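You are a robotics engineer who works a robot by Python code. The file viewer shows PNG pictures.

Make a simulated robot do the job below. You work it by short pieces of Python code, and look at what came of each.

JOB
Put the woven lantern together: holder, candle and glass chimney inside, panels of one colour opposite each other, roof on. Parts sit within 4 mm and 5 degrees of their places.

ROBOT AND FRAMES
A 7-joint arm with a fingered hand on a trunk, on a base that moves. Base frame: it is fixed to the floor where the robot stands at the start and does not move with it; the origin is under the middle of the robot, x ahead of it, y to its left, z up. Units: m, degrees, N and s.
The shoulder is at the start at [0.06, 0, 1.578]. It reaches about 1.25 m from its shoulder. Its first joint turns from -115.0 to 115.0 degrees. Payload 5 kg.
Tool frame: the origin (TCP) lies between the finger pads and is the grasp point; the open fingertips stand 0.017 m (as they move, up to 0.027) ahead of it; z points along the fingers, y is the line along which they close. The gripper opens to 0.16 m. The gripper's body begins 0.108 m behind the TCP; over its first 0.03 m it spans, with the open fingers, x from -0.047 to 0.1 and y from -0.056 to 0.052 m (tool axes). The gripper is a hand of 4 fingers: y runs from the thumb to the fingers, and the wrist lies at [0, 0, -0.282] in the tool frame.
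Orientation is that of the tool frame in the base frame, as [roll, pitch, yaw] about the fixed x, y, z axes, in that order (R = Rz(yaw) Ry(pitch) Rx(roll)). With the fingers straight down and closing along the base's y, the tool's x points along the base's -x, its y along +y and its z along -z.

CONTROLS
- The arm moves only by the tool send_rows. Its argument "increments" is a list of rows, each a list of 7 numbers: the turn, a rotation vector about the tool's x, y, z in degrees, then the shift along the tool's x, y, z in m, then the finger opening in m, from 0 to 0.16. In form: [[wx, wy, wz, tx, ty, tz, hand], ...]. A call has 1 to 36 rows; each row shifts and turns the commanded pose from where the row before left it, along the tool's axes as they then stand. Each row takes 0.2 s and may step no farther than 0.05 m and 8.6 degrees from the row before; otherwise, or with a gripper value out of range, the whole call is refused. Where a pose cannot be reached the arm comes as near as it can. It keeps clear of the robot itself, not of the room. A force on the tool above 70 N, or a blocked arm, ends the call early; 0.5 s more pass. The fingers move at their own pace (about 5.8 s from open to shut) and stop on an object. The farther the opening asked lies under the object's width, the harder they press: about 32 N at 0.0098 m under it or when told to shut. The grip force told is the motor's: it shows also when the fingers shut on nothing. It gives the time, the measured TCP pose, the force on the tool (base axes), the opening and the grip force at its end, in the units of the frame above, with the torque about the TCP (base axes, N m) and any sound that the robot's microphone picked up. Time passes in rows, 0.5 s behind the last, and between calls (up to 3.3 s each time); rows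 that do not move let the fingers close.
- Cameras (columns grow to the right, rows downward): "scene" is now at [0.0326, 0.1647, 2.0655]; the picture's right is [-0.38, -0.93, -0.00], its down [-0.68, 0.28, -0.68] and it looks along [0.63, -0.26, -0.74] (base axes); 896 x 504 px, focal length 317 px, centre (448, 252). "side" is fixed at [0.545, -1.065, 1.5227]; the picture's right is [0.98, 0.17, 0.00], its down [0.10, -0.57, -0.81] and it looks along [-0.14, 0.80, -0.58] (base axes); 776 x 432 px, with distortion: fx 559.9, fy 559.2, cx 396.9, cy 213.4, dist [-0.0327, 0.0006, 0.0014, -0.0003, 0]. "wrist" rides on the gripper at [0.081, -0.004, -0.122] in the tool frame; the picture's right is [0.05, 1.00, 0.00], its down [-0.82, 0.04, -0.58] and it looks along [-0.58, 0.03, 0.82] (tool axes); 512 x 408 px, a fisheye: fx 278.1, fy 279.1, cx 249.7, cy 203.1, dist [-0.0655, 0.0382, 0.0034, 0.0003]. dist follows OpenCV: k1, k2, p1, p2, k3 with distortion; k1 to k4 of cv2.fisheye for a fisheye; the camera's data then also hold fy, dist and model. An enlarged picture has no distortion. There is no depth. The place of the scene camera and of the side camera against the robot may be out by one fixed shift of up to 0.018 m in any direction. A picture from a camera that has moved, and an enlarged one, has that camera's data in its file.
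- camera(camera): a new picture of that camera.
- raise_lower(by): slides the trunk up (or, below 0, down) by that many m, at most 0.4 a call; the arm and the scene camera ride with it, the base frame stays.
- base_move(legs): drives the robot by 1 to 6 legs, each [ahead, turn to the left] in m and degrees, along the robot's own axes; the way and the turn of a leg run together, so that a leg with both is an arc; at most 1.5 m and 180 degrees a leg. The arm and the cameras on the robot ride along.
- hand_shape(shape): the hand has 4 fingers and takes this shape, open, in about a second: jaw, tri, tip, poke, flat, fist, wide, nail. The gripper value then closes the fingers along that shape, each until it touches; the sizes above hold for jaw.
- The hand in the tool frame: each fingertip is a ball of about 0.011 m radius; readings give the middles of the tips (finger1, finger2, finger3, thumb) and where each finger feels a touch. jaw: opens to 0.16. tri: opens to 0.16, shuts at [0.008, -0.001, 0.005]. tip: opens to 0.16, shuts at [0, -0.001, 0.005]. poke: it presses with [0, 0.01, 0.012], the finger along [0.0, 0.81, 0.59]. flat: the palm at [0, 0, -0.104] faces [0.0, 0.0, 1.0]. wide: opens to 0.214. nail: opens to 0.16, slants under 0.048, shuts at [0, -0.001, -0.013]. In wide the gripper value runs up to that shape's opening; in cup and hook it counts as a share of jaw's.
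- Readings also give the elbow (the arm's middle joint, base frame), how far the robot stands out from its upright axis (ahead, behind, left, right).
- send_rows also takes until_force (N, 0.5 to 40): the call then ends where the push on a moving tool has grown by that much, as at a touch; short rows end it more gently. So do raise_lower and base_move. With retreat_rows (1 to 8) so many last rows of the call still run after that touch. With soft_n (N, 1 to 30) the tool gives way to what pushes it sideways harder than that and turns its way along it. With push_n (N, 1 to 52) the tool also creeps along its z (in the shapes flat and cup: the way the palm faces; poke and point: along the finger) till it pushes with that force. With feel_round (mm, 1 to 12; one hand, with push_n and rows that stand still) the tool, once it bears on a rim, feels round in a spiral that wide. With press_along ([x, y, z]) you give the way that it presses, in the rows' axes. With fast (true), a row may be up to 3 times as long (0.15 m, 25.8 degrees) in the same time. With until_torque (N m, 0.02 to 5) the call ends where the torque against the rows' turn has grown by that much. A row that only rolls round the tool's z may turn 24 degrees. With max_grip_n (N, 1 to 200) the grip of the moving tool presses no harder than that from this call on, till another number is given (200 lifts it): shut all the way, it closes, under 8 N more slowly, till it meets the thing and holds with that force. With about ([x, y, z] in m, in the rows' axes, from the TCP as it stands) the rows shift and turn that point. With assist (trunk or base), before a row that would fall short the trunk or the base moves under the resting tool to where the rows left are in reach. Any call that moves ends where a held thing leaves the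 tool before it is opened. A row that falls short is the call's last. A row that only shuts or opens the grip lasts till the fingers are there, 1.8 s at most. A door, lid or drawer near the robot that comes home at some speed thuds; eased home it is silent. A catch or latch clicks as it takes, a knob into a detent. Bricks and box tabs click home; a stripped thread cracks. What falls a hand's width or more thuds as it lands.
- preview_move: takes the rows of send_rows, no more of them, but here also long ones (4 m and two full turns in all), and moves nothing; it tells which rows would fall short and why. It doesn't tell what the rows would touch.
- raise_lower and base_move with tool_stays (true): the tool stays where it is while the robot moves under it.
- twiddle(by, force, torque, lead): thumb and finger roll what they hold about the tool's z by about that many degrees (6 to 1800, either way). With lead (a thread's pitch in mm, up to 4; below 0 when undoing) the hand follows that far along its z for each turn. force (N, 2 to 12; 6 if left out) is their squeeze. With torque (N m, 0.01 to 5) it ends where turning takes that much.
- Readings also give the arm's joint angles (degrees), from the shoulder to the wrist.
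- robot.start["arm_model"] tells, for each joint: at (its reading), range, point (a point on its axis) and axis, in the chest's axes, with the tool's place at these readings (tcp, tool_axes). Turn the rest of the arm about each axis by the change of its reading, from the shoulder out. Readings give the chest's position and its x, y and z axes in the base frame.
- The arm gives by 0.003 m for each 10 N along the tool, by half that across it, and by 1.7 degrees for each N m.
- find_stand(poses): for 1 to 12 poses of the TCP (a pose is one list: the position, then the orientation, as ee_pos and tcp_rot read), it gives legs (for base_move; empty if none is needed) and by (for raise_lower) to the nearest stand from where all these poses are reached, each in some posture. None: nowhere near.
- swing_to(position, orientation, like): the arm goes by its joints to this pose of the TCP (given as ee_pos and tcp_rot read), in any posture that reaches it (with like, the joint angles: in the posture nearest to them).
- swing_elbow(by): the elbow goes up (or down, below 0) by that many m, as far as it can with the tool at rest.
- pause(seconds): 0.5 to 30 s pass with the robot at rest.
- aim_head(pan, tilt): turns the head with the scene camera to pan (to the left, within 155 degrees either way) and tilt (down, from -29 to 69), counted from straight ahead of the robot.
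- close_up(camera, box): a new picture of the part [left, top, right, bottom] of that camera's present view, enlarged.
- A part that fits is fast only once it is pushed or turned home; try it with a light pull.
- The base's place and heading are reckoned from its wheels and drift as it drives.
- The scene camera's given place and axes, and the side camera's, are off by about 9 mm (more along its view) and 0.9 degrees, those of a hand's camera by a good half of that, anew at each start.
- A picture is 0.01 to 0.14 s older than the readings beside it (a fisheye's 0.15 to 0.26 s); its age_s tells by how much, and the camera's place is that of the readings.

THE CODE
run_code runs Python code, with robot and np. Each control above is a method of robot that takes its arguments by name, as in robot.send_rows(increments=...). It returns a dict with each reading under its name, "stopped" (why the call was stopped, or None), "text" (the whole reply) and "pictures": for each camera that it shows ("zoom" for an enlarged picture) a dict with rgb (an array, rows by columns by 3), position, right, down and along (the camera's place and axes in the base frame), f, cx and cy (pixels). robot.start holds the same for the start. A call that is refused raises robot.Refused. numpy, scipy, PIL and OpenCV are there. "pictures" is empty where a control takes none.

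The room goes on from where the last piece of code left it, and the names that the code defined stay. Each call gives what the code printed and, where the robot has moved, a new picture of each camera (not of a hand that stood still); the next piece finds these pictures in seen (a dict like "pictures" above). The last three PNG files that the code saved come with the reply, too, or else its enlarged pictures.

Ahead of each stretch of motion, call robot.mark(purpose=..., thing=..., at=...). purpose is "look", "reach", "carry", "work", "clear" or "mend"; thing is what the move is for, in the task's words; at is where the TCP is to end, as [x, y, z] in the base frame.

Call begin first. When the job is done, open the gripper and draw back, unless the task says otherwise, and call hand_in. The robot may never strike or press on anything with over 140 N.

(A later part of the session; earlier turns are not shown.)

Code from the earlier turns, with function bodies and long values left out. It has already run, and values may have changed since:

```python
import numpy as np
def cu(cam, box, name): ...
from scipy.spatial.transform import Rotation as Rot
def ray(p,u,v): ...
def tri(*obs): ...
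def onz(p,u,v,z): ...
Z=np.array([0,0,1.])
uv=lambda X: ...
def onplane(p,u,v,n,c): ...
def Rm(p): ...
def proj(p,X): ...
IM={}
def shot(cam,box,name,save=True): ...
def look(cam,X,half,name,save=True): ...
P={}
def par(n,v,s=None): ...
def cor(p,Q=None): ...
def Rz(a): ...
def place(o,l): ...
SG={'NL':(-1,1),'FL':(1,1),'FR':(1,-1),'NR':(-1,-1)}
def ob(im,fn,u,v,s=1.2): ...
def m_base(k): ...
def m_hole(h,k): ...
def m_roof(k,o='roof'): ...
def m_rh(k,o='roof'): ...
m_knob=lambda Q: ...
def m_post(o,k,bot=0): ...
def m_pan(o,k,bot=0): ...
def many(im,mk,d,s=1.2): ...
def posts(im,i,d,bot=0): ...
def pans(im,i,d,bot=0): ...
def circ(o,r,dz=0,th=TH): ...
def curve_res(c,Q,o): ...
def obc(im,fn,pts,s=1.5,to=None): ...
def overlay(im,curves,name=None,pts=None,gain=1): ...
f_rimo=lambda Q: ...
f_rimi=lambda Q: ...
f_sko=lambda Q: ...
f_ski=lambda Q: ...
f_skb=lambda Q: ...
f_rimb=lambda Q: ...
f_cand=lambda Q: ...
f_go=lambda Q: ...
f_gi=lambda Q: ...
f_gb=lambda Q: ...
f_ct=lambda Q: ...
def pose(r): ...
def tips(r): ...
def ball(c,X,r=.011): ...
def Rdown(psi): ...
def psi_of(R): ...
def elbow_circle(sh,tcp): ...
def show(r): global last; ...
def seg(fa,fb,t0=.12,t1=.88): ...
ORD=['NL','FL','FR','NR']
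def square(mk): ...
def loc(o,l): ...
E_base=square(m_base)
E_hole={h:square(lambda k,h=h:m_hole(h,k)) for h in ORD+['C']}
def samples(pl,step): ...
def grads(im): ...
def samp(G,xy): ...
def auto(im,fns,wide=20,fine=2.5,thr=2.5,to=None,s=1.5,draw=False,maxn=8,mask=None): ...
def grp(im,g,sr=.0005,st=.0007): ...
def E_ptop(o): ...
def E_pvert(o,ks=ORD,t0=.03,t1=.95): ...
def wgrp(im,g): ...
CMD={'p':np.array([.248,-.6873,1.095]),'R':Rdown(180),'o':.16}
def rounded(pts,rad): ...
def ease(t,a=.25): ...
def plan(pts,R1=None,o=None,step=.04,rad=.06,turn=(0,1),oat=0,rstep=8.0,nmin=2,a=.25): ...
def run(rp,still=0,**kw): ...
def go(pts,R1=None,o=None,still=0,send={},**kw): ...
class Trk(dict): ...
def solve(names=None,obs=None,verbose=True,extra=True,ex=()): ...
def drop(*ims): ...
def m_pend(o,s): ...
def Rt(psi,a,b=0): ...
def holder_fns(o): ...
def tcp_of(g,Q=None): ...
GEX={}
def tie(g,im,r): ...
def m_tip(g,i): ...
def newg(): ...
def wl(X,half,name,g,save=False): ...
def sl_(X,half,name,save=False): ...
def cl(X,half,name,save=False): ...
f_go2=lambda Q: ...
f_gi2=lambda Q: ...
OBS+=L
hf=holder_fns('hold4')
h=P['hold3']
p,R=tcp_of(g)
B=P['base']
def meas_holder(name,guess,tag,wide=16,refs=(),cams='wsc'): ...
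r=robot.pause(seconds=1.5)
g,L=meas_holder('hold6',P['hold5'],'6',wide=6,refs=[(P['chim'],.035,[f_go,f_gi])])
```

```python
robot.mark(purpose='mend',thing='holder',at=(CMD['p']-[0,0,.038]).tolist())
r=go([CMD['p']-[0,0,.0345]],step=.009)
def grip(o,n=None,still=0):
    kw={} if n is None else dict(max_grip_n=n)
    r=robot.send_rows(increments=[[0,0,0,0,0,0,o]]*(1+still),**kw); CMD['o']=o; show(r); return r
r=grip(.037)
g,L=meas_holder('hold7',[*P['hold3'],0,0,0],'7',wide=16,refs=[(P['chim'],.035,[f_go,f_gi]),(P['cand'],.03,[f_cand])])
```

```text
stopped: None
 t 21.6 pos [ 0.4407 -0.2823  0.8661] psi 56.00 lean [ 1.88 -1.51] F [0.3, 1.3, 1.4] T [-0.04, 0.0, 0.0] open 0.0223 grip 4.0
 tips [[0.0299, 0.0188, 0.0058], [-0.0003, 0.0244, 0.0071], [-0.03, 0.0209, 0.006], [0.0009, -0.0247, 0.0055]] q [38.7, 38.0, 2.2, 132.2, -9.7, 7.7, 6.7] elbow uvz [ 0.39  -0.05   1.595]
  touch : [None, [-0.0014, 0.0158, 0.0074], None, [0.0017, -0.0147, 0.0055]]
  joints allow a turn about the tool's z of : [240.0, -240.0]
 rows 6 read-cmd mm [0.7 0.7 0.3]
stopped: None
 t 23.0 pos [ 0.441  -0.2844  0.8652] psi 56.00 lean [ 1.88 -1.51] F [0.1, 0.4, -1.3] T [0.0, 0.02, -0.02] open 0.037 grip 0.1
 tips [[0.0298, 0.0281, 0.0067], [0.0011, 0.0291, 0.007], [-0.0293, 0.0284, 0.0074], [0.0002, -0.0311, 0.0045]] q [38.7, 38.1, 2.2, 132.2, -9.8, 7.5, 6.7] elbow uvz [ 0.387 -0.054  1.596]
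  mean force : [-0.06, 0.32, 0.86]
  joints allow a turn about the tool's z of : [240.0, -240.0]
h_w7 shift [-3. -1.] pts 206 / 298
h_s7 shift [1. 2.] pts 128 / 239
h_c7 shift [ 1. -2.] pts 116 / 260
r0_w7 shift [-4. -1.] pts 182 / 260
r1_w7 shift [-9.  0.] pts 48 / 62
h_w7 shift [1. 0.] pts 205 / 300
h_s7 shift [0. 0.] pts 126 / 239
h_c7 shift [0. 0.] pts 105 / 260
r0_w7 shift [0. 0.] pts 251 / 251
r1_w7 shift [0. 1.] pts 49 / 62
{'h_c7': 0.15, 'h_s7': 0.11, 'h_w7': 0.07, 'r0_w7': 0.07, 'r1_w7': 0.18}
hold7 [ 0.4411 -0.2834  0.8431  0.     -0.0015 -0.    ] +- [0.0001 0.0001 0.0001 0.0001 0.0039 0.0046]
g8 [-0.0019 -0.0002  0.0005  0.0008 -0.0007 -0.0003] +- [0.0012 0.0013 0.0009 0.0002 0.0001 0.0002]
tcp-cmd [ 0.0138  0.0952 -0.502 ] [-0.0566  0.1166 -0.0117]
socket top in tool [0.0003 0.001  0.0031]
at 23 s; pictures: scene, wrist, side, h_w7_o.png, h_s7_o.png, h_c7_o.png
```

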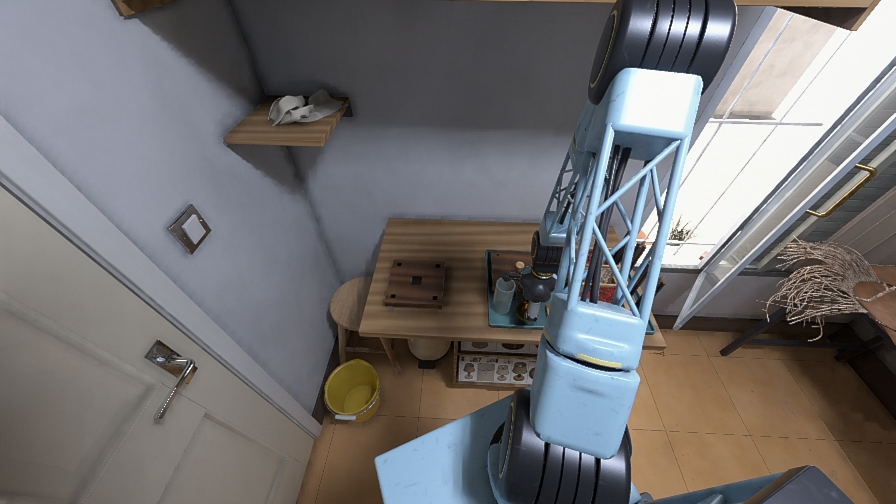

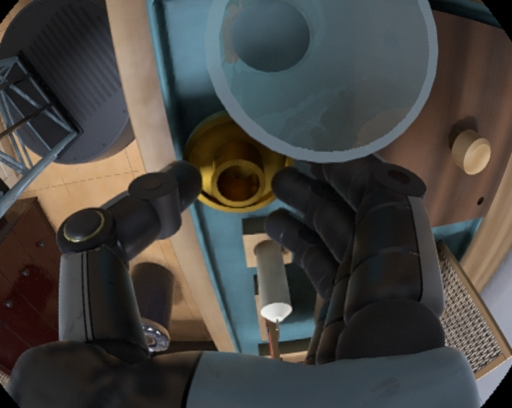

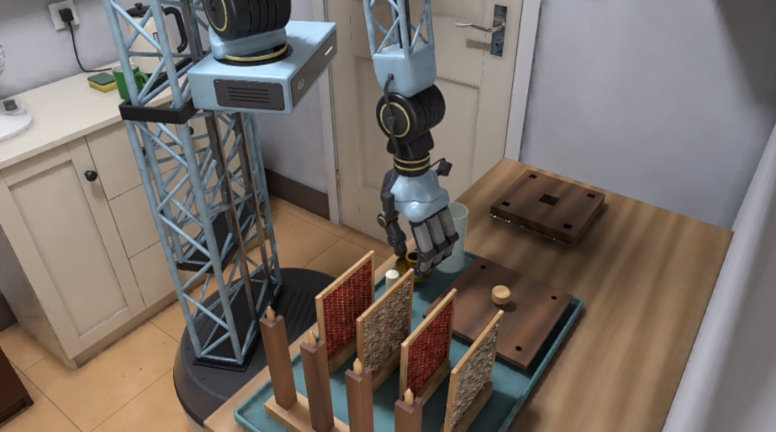

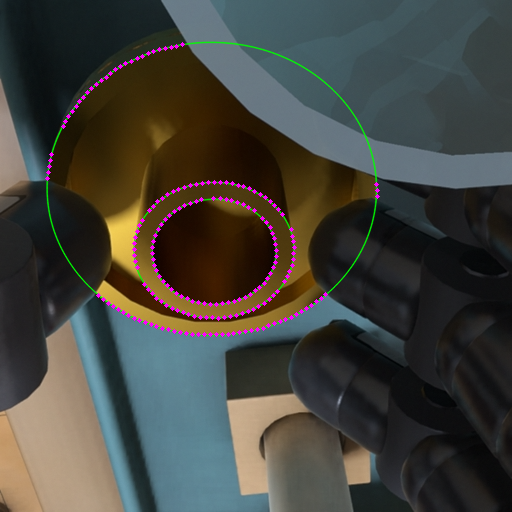

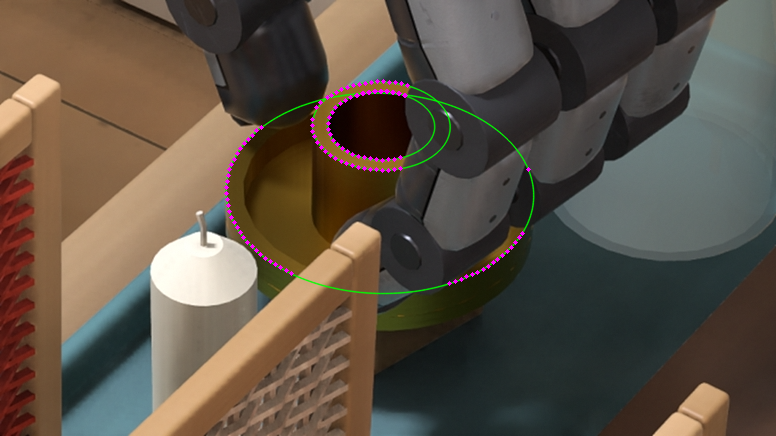

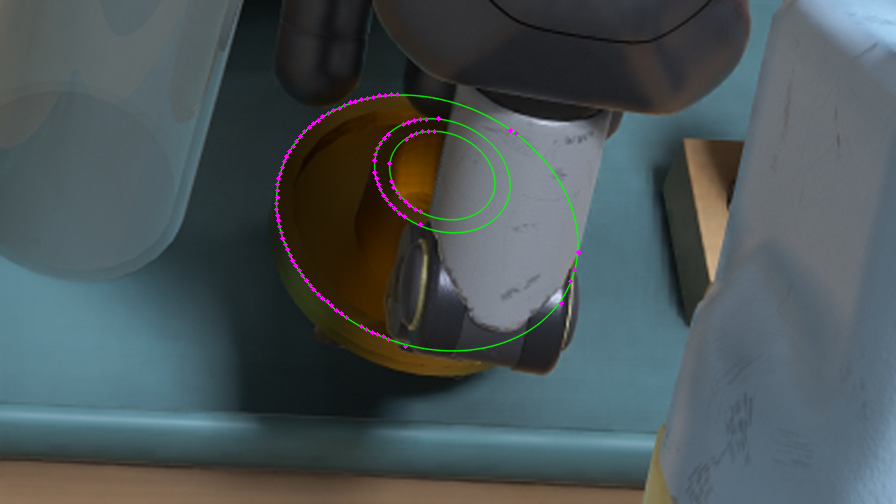

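```python
r=go([CMD['p']-[0,0,.003]-Rdown(56)[:,1]*.0012],step=.003)
r=grip(0.0,12,still=2)
g,L=meas_holder('hold8',P['hold7'],'8',wide=16,refs=[(P['chim'],.035,[f_go,f_gi]),(P['cand'],.03,[f_cand])])
```

```text
stopped: None
 t 23.7 pos [ 0.4398 -0.2827  0.862 ] psi 56.00 lean [ 1.93 -1.42] F [0.3, -0.6, 0.0] T [0.0, 0.01, 0.0] open 0.037 grip 0.1
 tips [[0.0296, 0.0291, 0.0058], [0.0011, 0.0291, 0.007], [-0.0293, 0.0284, 0.0074], [0.0002, -0.0311, 0.0045]] q [38.6, 38.5, 2.0, 132.2, -9.8, 7.1, 6.7] elbow uvz [ 0.391 -0.054  1.59 ]
  joints allow a turn about the tool's z of : [250.0, -240.0]
 rows 2 read-cmd mm [ 0.8 -0.4 -0.8]
stopped: None
 t 26.2 pos [ 0.4386 -0.2832  0.8621] psi 56.00 lean [ 1.85 -1.37] F [1.1, -0.2, 0.5] T [0.05, 0.03, 0.01] open 0.0199 grip 12.3
 tips [[0.0297, 0.004, 0.0038], [0.0001, 0.0281, 0.0067], [-0.0295, 0.0034, 0.0032], [0.0001, -0.0273, 0.0034]] q [38.6, 38.5, 2.1, 132.2, -9.8, 7.1, 6.6] elbow uvz [ 0.391 -0.054  1.59 ]
  mean force : [0.13, -0.04, 0.36]
  touch : [None, [-0.0008, 0.0205, 0.0069], None, [0.0059, -0.03, 0.0178]]
  joints allow a turn about the tool's z of : [250.0, -240.0]
h_w8 shift [3. 1.] pts 194 / 296
h_s8 shift [6. 5.] pts 82 / 239
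h_c8 shift [ 2. -8.] pts 112 / 260
r0_w8 shift [-11.   3.] pts 236 / 305
r1_w8 shift [-9. -3.] pts 44 / 61
h_w8 shift [0. 0.] pts 195 / 296
h_s8 shift [0. 0.] pts 78 / 240
h_c8 shift [0. 0.] pts 100 / 260
r0_w8 shift [0. 0.] pts 287 / 287
r1_w8 shift [1. 1.] pts 44 / 61
{'h_c8': 0.2, 'h_s8': 0.24, 'h_w8': 0.11, 'r0_w8': 0.07, 'r1_w8': 0.2}
hold8 [ 0.4427 -0.2849  0.8432  0.     -0.0016 -0.0002] +- [0.0001 0.0001 0.0001 0.0001 0.0044 0.005 ]
g9 [-0.0016 -0.0012 -0.0005  0.0012 -0.0007  0.0005] +- [0.0011 0.0013 0.0009 0.0002 0.0001 0.0001]
tcp-cmd [-0.4442  0.0242 -1.0762] [-0.0104  0.149  -0.0032]
socket top in tool [ 0.0002  0.0049 -0.0004]
at 26 s; pictures: scene, wrist, side, h_w8_o.png, h_s8_o.png, h_c8_o.png
```

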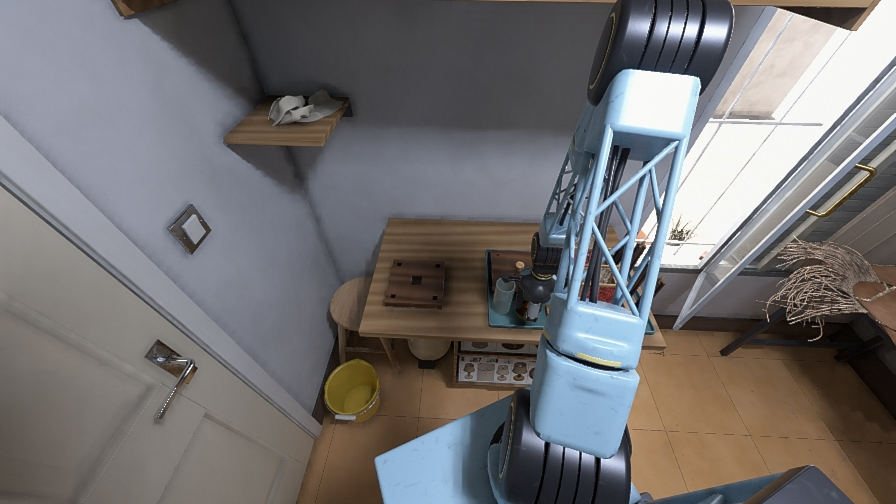

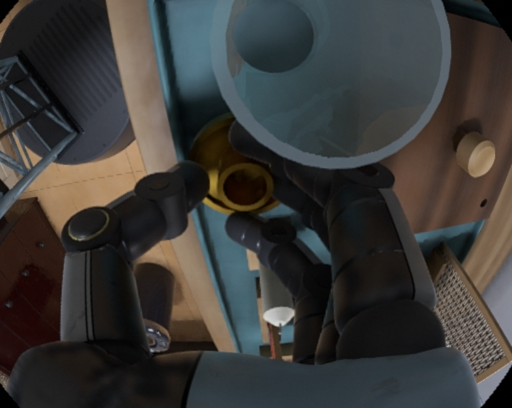

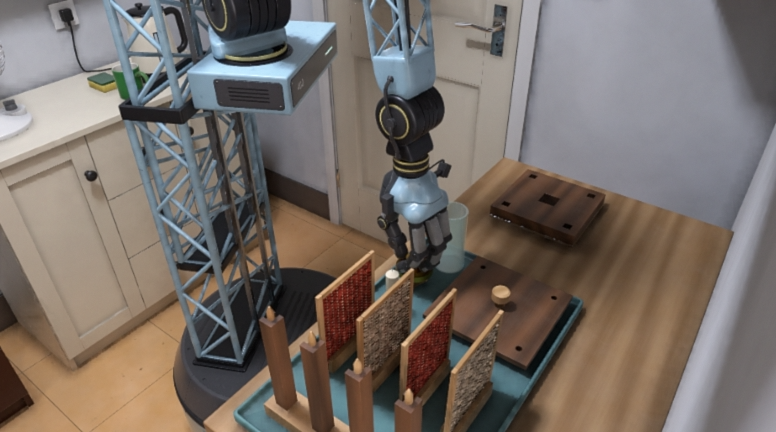

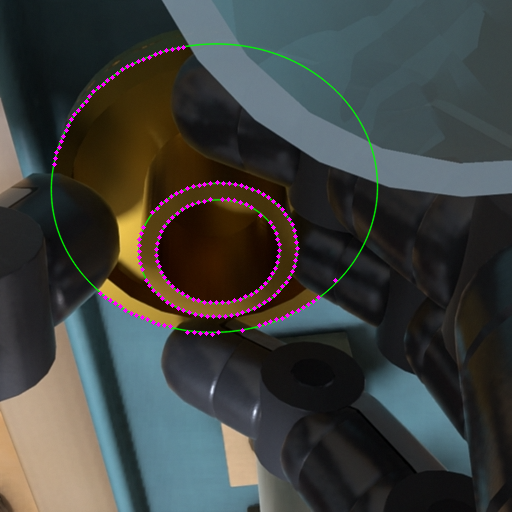

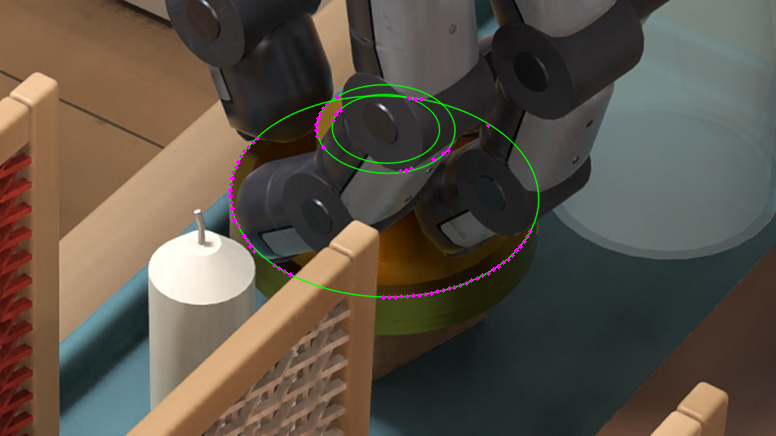

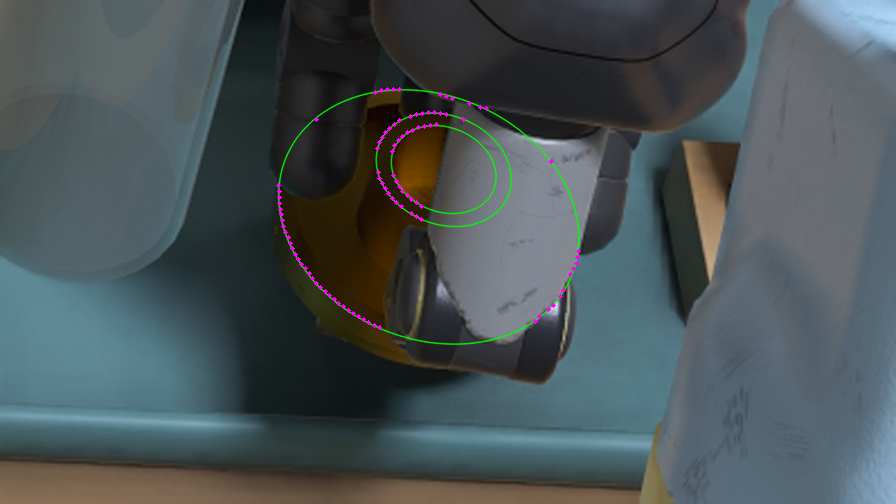

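```python
r=grip(.036)
r=go([CMD['p']+[0,0,.0016]+Rdown(56)[:,1]*.003],step=.003)
g,L=meas_holder('hold9',P['hold8'],'9',wide=16,refs=[(P['chim'],.035,[f_go,f_gi]),(P['cand'],.03,[f_cand])])
```

```text
stopped: None
 t 27.9 pos [ 0.4388 -0.2833  0.862 ] psi 56.00 lean [ 1.88 -1.51] F [0.5, -0.2, 0.3] T [0.01, 0.0, -0.01] open 0.0381 grip 0.1
 tips [[0.0303, 0.0276, 0.0059], [0.0004, 0.0293, 0.0057], [-0.0303, 0.0283, 0.0065], [0.0008, -0.032, 0.0035]] q [38.6, 38.5, 2.0, 132.3, -9.8, 7.0, 6.7] elbow uvz [ 0.391 -0.054  1.59 ]
  mean force : [0.4, -0.11, 0.28]
  joints allow a turn about the tool's z of : [250.0, -240.0]
stopped: None
 t 28.7 pos [ 0.4407 -0.2844  0.8627] psi 56.00 lean [ 1.88 -1.51] F [-0.3, -0.4, -0.5] T [0.01, 0.0, 0.02] open 0.0365 grip 0.0
 tips [[0.0303, 0.0276, 0.0059], [-0.0004, 0.0276, 0.0061], [-0.0303, 0.0283, 0.0065], [0.0008, -0.0304, 0.0036]] q [38.6, 38.5, 2.1, 131.9, -9.7, 7.4, 6.6] elbow uvz [ 0.391 -0.054  1.59 ]
  joints allow a turn about the tool's z of : [240.0, -240.0]
 rows 2 read-cmd mm [-0.8 -0.4 -1.7]
h_w9 shift [-1. -5.] pts 198 / 298
h_s9 shift [0. 1.] pts 124 / 240
h_c9 shift [0. 0.] pts 112 / 260
r0_w9 shift [ 0. -2.] pts 159 / 273
r1_w9 shift [-2. -5.] pts 47 / 62
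h_w9 shift [0. 0.] pts 203 / 298
h_s9 shift [0. 0.] pts 120 / 240
h_c9 shift [0. 0.] pts 103 / 260
r0_w9 shift [ 0. -1.] pts 272 / 272
r1_w9 shift [0. 1.] pts 49 / 62
{'h_c9': 0.21, 'h_s9': 0.13, 'h_w9': 0.08, 'r0_w9': 0.07, 'r1_w9': 0.21}
hold9 [ 0.4429 -0.285   0.843  -0.     -0.0019 -0.0007] +- [0.0001 0.0001 0.0001 0.0001 0.0038 0.0046]
g10 [-0.0023  0.0009 -0.0004  0.     -0.0006 -0.    ] +- [0.0012 0.0013 0.0009 0.0002 0.0001 0.0001]
tcp-cmd [-0.9175 -0.1852 -1.7115] [-0.0667  0.1327 -0.0157]
socket top in tool [0.0007 0.0023 0.0006]
at 29 s; pictures: scene, wrist, side, h_w9_o.png, h_s9_o.png, h_c9_o.png
```

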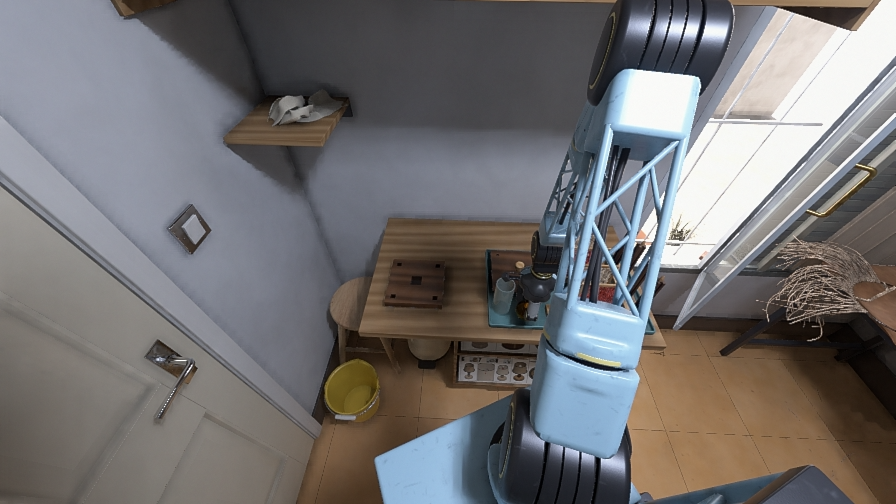

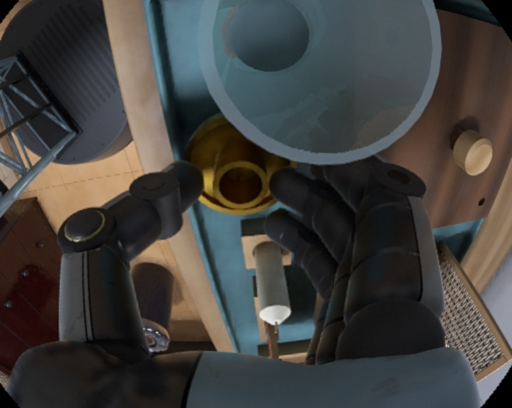

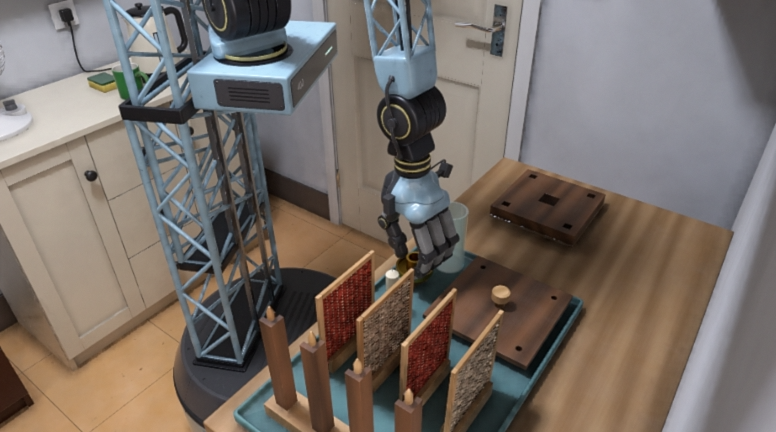

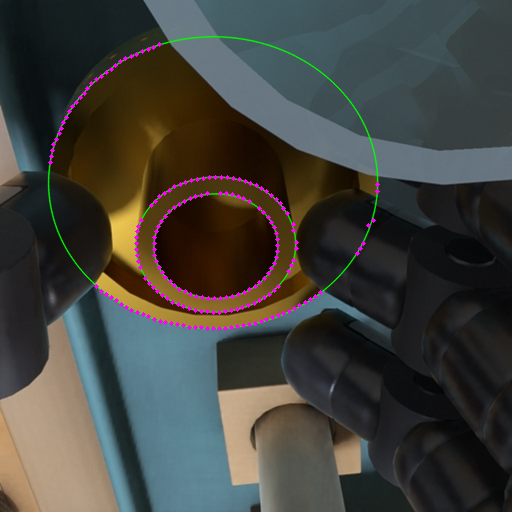

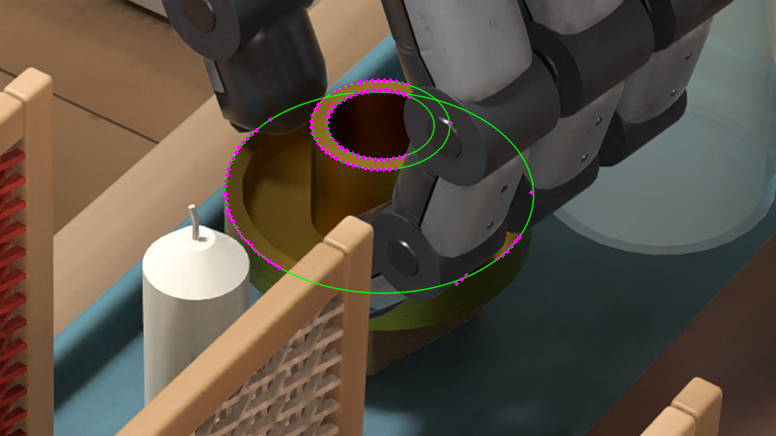

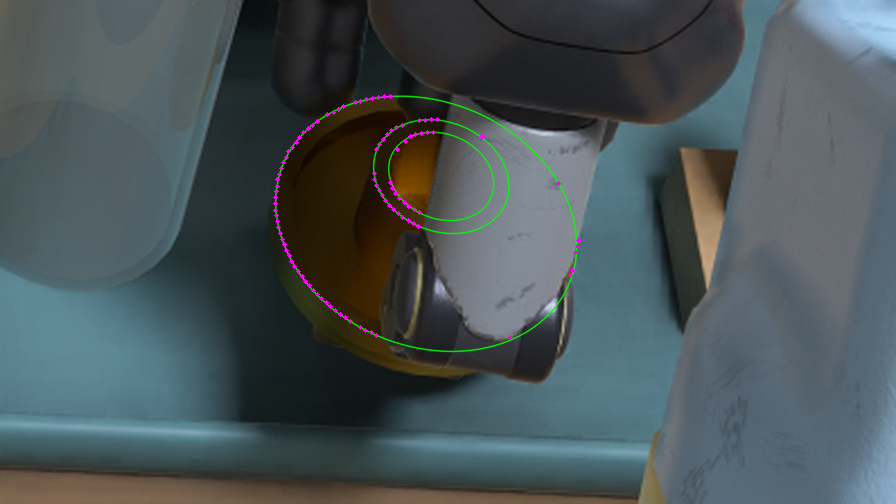

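```python
def sync(g): CMD['p']=tcp_of(g)[0].copy()
sync(g)
rows,poses=plan([CMD['p']+[0,0,.0013]+Rdown(56)[:,1]*.0015+Rdown(56)[:,0]*.0005],nmin=1)
rows.append([0,0,0,0,0,0,0.0])
r=run((rows,poses),still=2,max_grip_n=12)
g,L=meas_holder('hold10',P['hold9'],'10',wide=16,refs=[(P['chim'],.035,[f_go,f_gi]),(P['cand'],.03,[f_cand])])
```

```text
stopped: None
 t 31.9 pos [ 0.4438 -0.2838  0.8644] psi 56.00 lean [ 2.02 -1.48] F [1.0, -0.3, 0.1] T [-0.04, -0.04, -0.03] open 0.0149 grip 11.9
 tips [[0.0299, -0.0026, 0.003], [0.0001, 0.0233, 0.0076], [-0.0301, 0.0011, 0.0044], [0.0001, -0.0241, 0.0033]] q [38.5, 38.3, 2.2, 131.7, -9.7, 7.7, 6.7] elbow uvz [ 0.39  -0.052  1.592]
  mean force : [0.08, 0.17, -0.21]
  touch : [None, [-0.0011, 0.0164, 0.0058], None, [0.0013, -0.0145, 0.0039]]
  joints allow a turn about the tool's z of : [240.0, -240.0]
 rows 4 read-cmd mm [1.7 0.8 0.4]
h_w10 shift [0. 0.] pts 166 / 300
h_s10 shift [2. 3.] pts 89 / 239
h_c10 shift [ 3. -7.] pts 84 / 260
r0_w10 shift [-2. -1.] pts 151 / 260
r1_w10 shift [-6. -2.] pts 49 / 62
h_w10 shift [ 0. -1.] pts 164 / 300
h_s10 shift [-1.  0.] pts 85 / 241
h_c10 shift [0. 0.] pts 84 / 258
r0_w10 shift [0. 1.] pts 251 / 251
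r1_w10 shift [0. 1.] pts 49 / 62
{'h_c10': 0.25, 'h_s10': 0.28, 'h_w10': 0.11, 'r0_w10': 0.08, 'r1_w10': 0.21}
hold10 [ 0.4434 -0.2856  0.8437 -0.      0.0212  0.0185] +- [0.0001 0.0001 0.0001 0.0001 0.0049 0.0061]
g11 [-0.0027 -0.0014  0.0001  0.0004 -0.0008 -0.0003] +- [0.0012 0.0014 0.0009 0.0002 0.0001 0.0002]
tcp-cmd [1.6715 0.4262 0.2314] [-0.0989  0.0223  0.0061]
socket top in tool [-0.0015  0.0009  0.0015]
at 32 s; pictures: scene, wrist, side, h_w10_o.png, h_s10_o.png, h_c10_o.png
```

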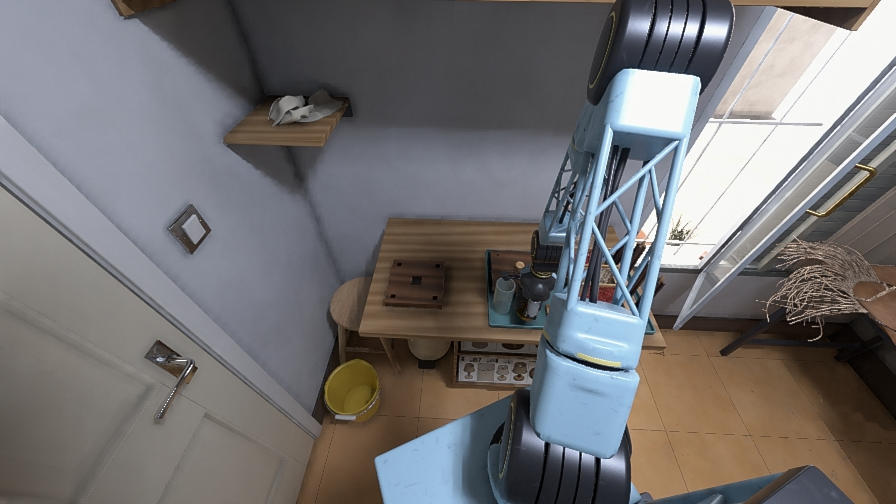

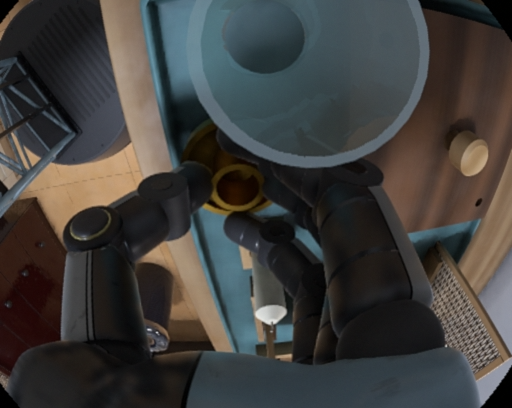

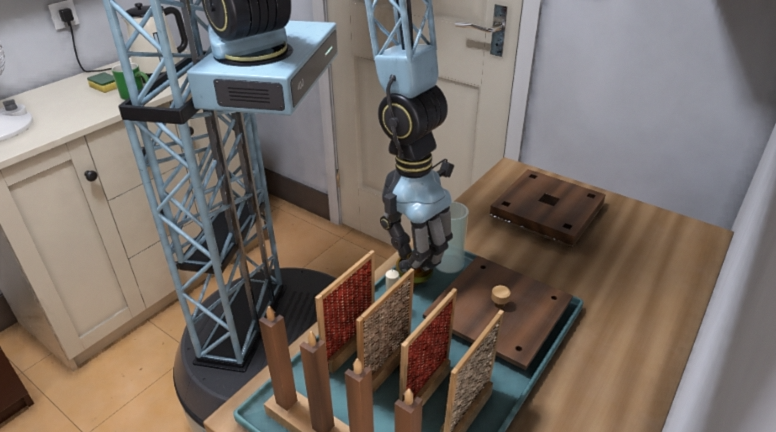

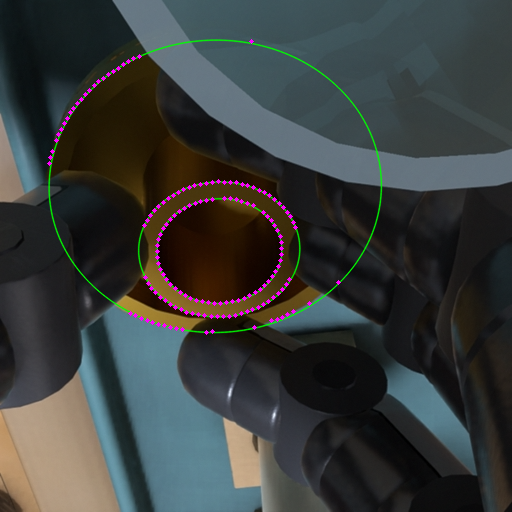

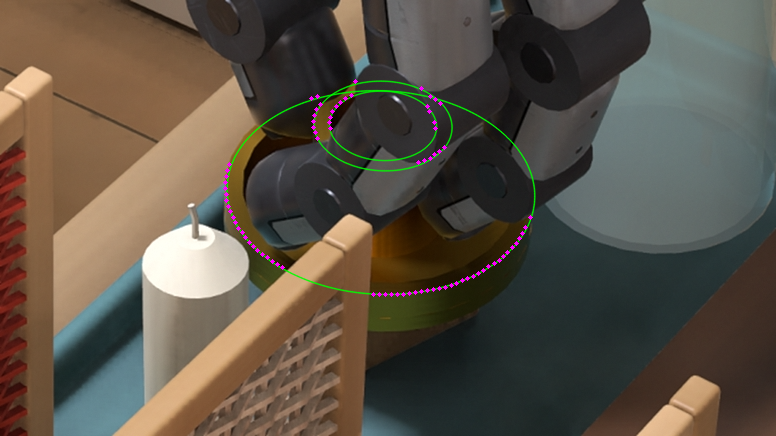

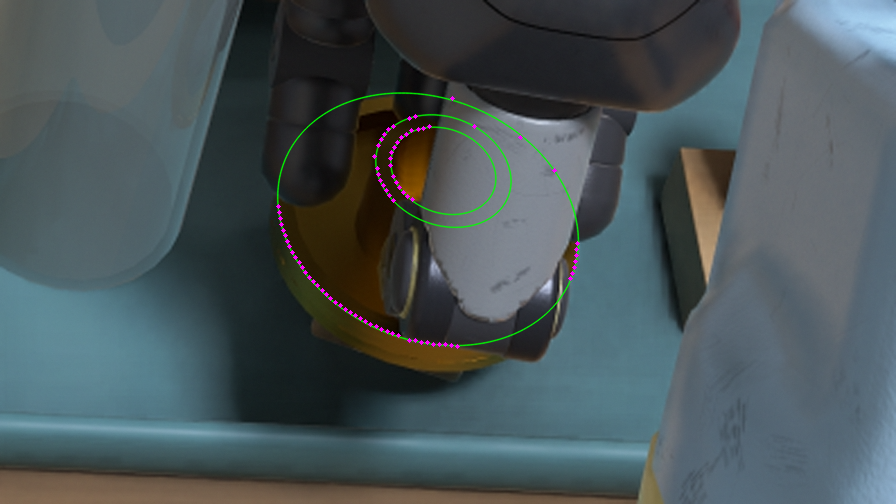

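```python
def objR(o): 
    o=np.array(o,float); return Rz(o[3])@Rot.from_rotvec([o[4],o[5],0]).as_matrix() if len(o)>4 else np.eye(3)
p,R=tcp_of(g); inh=CMD['R'].T@(P['hold10'][:3]-p); CMD['p']=(CMD['p']+p)/2
R1=Rt(68.7,3.4); tgt=B[:3]+[0,0,.014+.0349]-R1@inh
robot.mark(purpose='carry',thing='holder',at=(tgt-[0,0,.037]).tolist())
r=go([[*CMD['p'][:2],1.06],[*tgt[:2],1.04],tgt],R1,step=.035,rad=[.07,.14],turn=(.25,.8))
g,L=meas_holder('hold11',[*(B[:3]+[0,0,.0489]),0,0,0],'11',wide=18,refs=[(B[:3],.12,E_base+sum([E_hole[k] for k in ORD],[]))])
```

```text
stopped: None
 t 37.2 pos [0.6999 0.0011 0.8992] psi 68.90 lean [ 2.95 -1.24] F [-0.1, 1.2, -1.2] T [0.01, 0.01, -0.01] open 0.0138 grip 12.1
 tips [[0.0299, -0.0026, 0.003], [0.0001, 0.0233, 0.0076], [-0.0298, 0.0005, 0.0029], [0.0001, -0.0241, 0.0033]] q [7.1, 42.9, 9.8, 109.4, -18.1, 26.3, 37.2] elbow uvz [0.403 0.145 1.567]
  touch : [None, [-0.0017, 0.0161, 0.0058], None, [0.001, -0.0142, 0.0037]]
  joints allow a turn about the tool's z of : [200.0, -250.0]
 rows 25 read-cmd mm [1.2 0.2 0.2]
h_w11 shift [ 0. -5.] pts 178 / 298
h_s11 shift [2. 1.] pts 114 / 226
h_c11 shift [ 0. -2.] pts 92 / 249
r0_w11 shift [-1. -2.] pts 127 / 184
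h_w11 shift [0. 0.] pts 179 / 298
h_s11 shift [-1.  0.] pts 118 / 227
h_c11 shift [0. 0.] pts 88 / 246
r0_w11 shift [0. 0.] pts 128 / 184
{'h_c11': 0.16, 'h_s11': 0.14, 'h_w11': 0.13, 'r0_w11': 0.31}
hold11 [ 0.6989 -0.0008  0.8784 -0.      0.0118  0.0285] +- [0.0001 0.0001 0.0001 0.0001 0.0043 0.0061]
g12 [-0.0019 -0.0007 -0.0013  0.0001 -0.0004  0.0009] +- [0.0014 0.0013 0.0014 0.0003 0.0003 0.0002]
tcp-cmd [0.2315 0.3412 1.2004] [-0.0594  0.1543  0.133 ]
socket top in tool [-0.0019  0.0011  0.0028]
at 37 s; pictures: scene, wrist, side, h_w11_o.png, h_s11_o.png, h_c11_o.png
```

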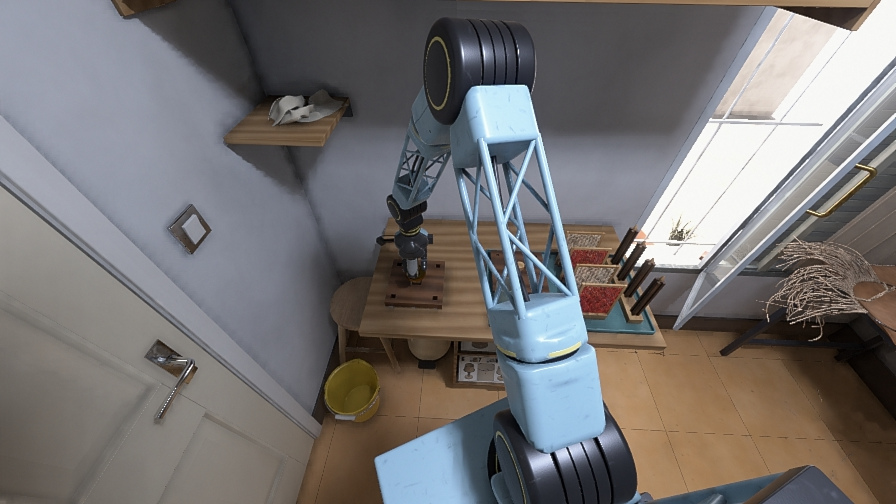

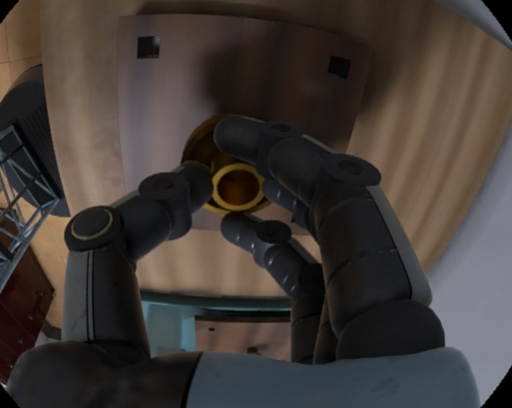

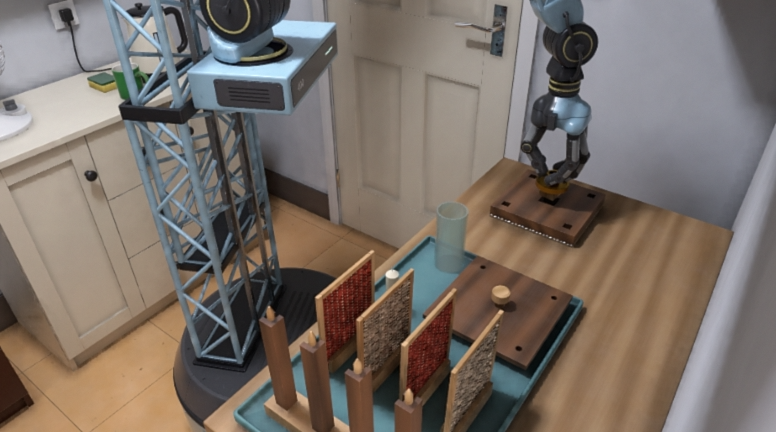

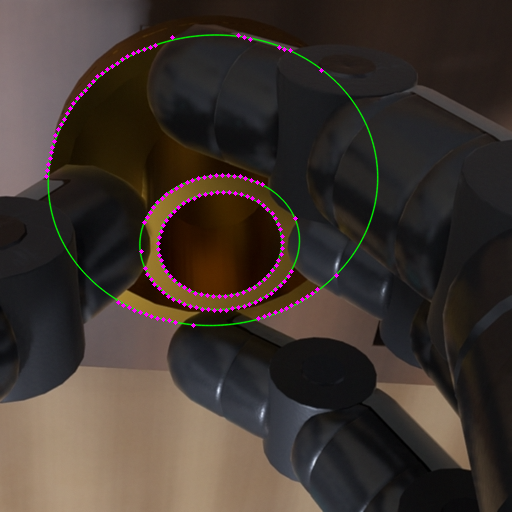

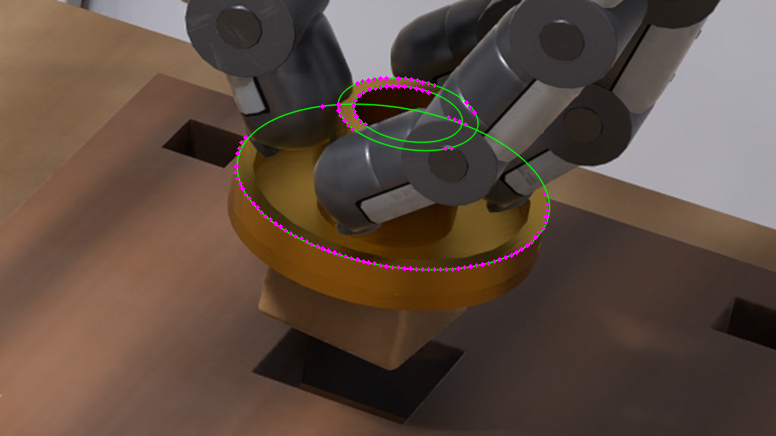

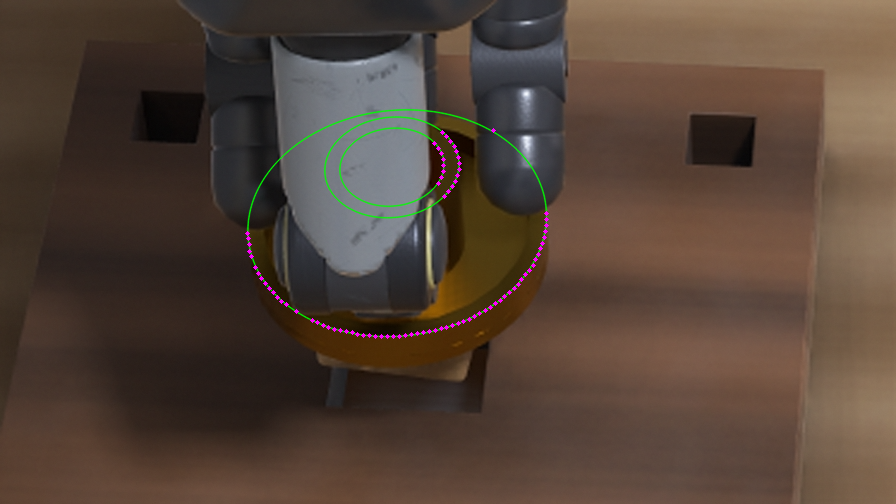

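```python
P['hold11'][3]=0
par('foot',[B[3]-.06,.0175,-.0349],[.3,.001,.0004])
def m_foot(k,dz=0): return lambda Q:place(Q['hold11'],Rz(Q['foot'][0])@[SG[k][0]*Q['foot'][1],SG[k][1]*Q['foot'][1],Q['foot'][2]+dz])
L2=list(L)
obc('h_c11',seg(m_foot('NL'),m_foot('NR')),[(325,365.5),(460,379.5)],1.5,L2)
obc('h_s11',seg(m_foot('NR'),m_foot('FR')),[(268,315),(385,368)],1.5,L2)
obc('h_s11',seg(m_foot('FR'),m_foot('FL')),[(400,366),(462,311)],1.5,L2)
obc('h_s11',seg(m_foot('NR'),m_foot('NR',.02)),[(260,303),(267,272)],3,L2)
solve(['hold11','foot'],L2,extra=False)
L2=list(L)
auto('h_c11',[seg(m_foot('NL'),m_foot('NR'))],wide=2,to=L2,draw=True);auto('h_s11',[seg(m_foot('NR'),m_foot('FR')),seg(m_foot('FR'),m_foot('FL'))],wide=2,to=L2,draw=True)
solve(['hold11','foot'],L2,extra=False)
fc=place(P['hold11'],[0,0,-.0349]);print('foot centre err',uv(fc-B[:3])*1000,'yaw err',np.degrees(P['foot'][0]-B[3]))
Lb=[];auto('h_s11',E_hole['C'][1:3]+E_hole['NL'],wide=4,to=Lb);auto('h_c11',E_hole['FR']+E_hole['FL'],wide=4,to=Lb)
c=cor(IM['base_sc2']);A=(m_hole('C','FL')(P)+m_hole('C','FR')(P))/2
for dz in (.02,.022,.024,.026):print(dz,proj(c,A-[0,0,dz]))
```

```text
{'h_c11': 0.17, 'h_s11': 0.17, 'h_w11': 0.13, 'r0_w11': 0.31}
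hold11 [ 0.6988 -0.0008  0.8784 -0.      0.0124  0.0311] +- [0.0001 0.0001 0.0001 0.0001 0.0039 0.0041]
foot [-0.5363  0.0173 -0.0347] +- [0.0124 0.0003 0.0003]
h_c11 shift [-2.  1.] pts 18 / 18
h_s11 shift [1. 1.] pts 29 / 30
{'h_c11': 0.16, 'h_s11': 0.15, 'h_w11': 0.13, 'r0_w11': 0.31}
hold11 [ 0.6988 -0.0008  0.8784 -0.      0.0131  0.0317] +- [0.0001 0.0001 0.0001 0.0001 0.0036 0.0035]
foot [-0.5521  0.0175 -0.0349] +- [0.0122 0.0002 0.0003]
foot centre err [-1.3752 -0.1587 13.928 ] yaw err -5.9837865629014555
h_s11 shift [0. 0.] pts 55 / 58
h_c11 shift [ 1. -1.] pts 56 / 56
0.02 [[428.1208 246.4188]]
0.022 [[428.4025 249.0717]]
0.024 [[428.6834 251.7177]]
0.026 [[428.9636 254.3568]]
at 37 s; pictures: h_c11_o.png, h_s11_o.png
```

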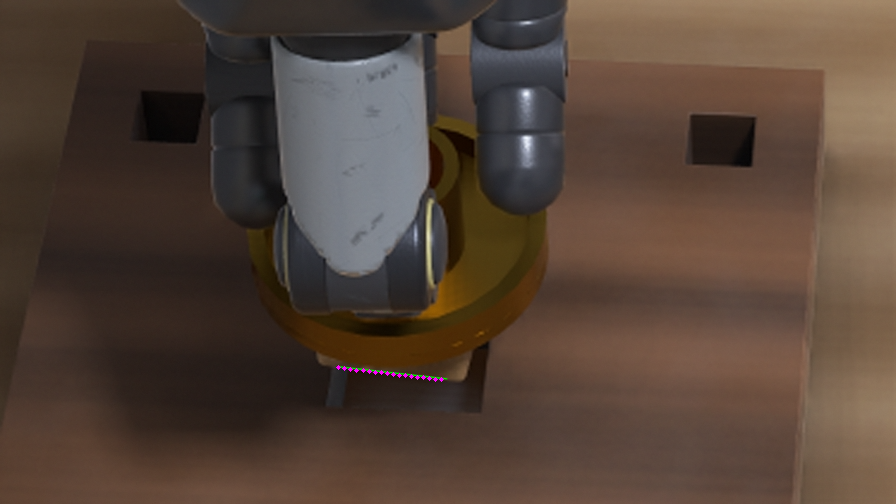

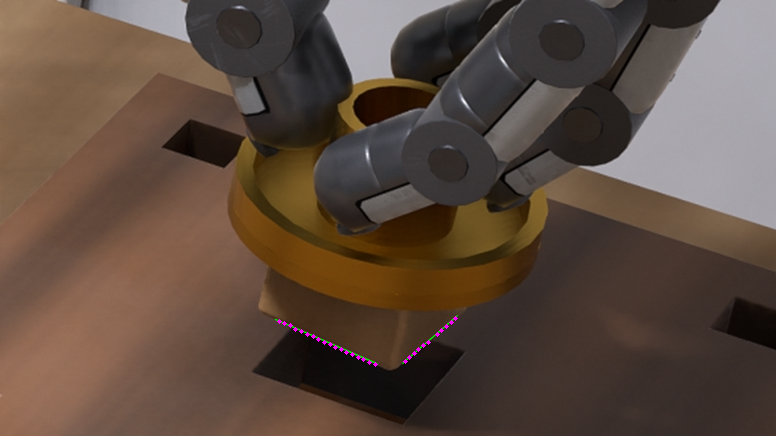

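```python
OBS+=[o for o in L2]
def held_goal(pt,dR,goal,tcp):
    "new commanded pose that takes the held point pt to goal while turning by dR"
    return np.array(goal)+dR@(tcp-pt), dR@CMD['R']
p,R=tcp_of(g); CMD['p']=p.copy()
dR=Rz(B[3]-P['foot'][0])@objR(P['hold11']).T
tgt,R1=held_goal(fc,dR,B[:3]+[0,0,.003],p)
r=go([tgt],R1,step=.006,rstep=3)
g,L=meas_holder('hold12',[*(B[:3]+[0,0,.0379]),0,0,0],'12',wide=10,refs=[(B[:3],.12,E_base+sum([E_hole[k] for k in ORD],[]))])
par('foot2',[B[3]],[.3])
def m_foot2(k): return lambda Q:place(Q['hold12'],Rz(Q['foot2'][0])@[SG[k][0]*.0175,SG[k][1]*.0175,-.0349])
auto('h_s12',[seg(m_foot2('NR'),m_foot2('FR')),seg(m_foot2('FR'),m_foot2('FL'))],wide=2,to=L,draw=True);auto('h_c12',[seg(m_foot2('NL'),m_foot2('NR'))],wide=2,to=L,draw=True)
solve(['hold12','foot2'],L,extra=False)
fc=place(P['hold12'],[0,0,-.0349]);print('foot centre err',uv(fc-B[:3])*1000,'yaw err',np.degrees(P['foot2'][0]-B[3]))
```

```text
stopped: None
 t 38.3 pos [0.7    0.0019 0.8893] psi 74.50 lean [ 5.14 -1.63] F [-0.9, -0.4, -2.7] T [0.04, 0.02, 0.01] open 0.0138 grip 12.2
 tips [[0.0299, -0.0026, 0.003], [0.0001, 0.0233, 0.0076], [-0.0298, 0.0005, 0.0029], [0.0001, -0.0241, 0.0033]] q [6.4, 43.2, 9.2, 110.9, -21.1, 22.4, 34.8] elbow uvz [0.403 0.152 1.564]
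  touch : [None, [-0.0011, 0.0163, 0.0062], None, [0.0012, -0.0138, 0.004]]
  joints allow a turn about the tool's z of : [210.0, -240.0]
 rows 3 read-cmd mm [1.7 0.5 0.1]
h_w12 shift [ 0. -3.] pts 178 / 299
h_s12 shift [ 1. -7.] pts 121 / 227
h_c12 shift [-4. -2.] pts 74 / 249
r0_w12 shift [ 1. -1.] pts 122 / 181
h_w12 shift [0. 0.] pts 179 / 302
h_s12 shift [0. 0.] pts 118 / 227
h_c12 shift [0. 0.] pts 71 / 249
r0_w12 shift [1. 0.] pts 125 / 181
{'h_c12': 0.34, 'h_s12': 0.13, 'h_w12': 0.09, 'r0_w12': 0.3}
hold12 [ 0.6992  0.0001  0.8687 -0.     -0.0058 -0.0006] +- [0.0001 0.0001 0.0001 0.0001 0.0043 0.0057]
g13 [-0.0002  0.0005 -0.0017  0.     -0.0003  0.0001] +- [0.0014 0.0013 0.0014 0.0003 0.0003 0.0002]
tcp-cmd [-0.0291  0.6825  0.5504] [-0.2429  0.0515 -0.2232]
socket top in tool [-0.0016  0.0012  0.0022]
h_s12 shift [-1.  1.] pts 30 / 30
h_c12 shift [ 2. -1.] pts 12 / 18
{'h_c12': 0.4, 'h_s12': 0.13, 'h_w12': 0.1, 'r0_w12': 0.3}
hold12 [ 0.6992  0.0001  0.8687 -0.     -0.0075 -0.0046] +- [0.0001 0.0001 0.0001 0.0001 0.0036 0.0032]
foot2 [-0.4512] +- [0.0124]
foot centre err [0.0955 0.6718 4.1974] yaw err -0.20310125189675718
at 38 s; pictures: scene, wrist, side, h_w12_o.png, h_s12_o.png, h_c12_o.png
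```

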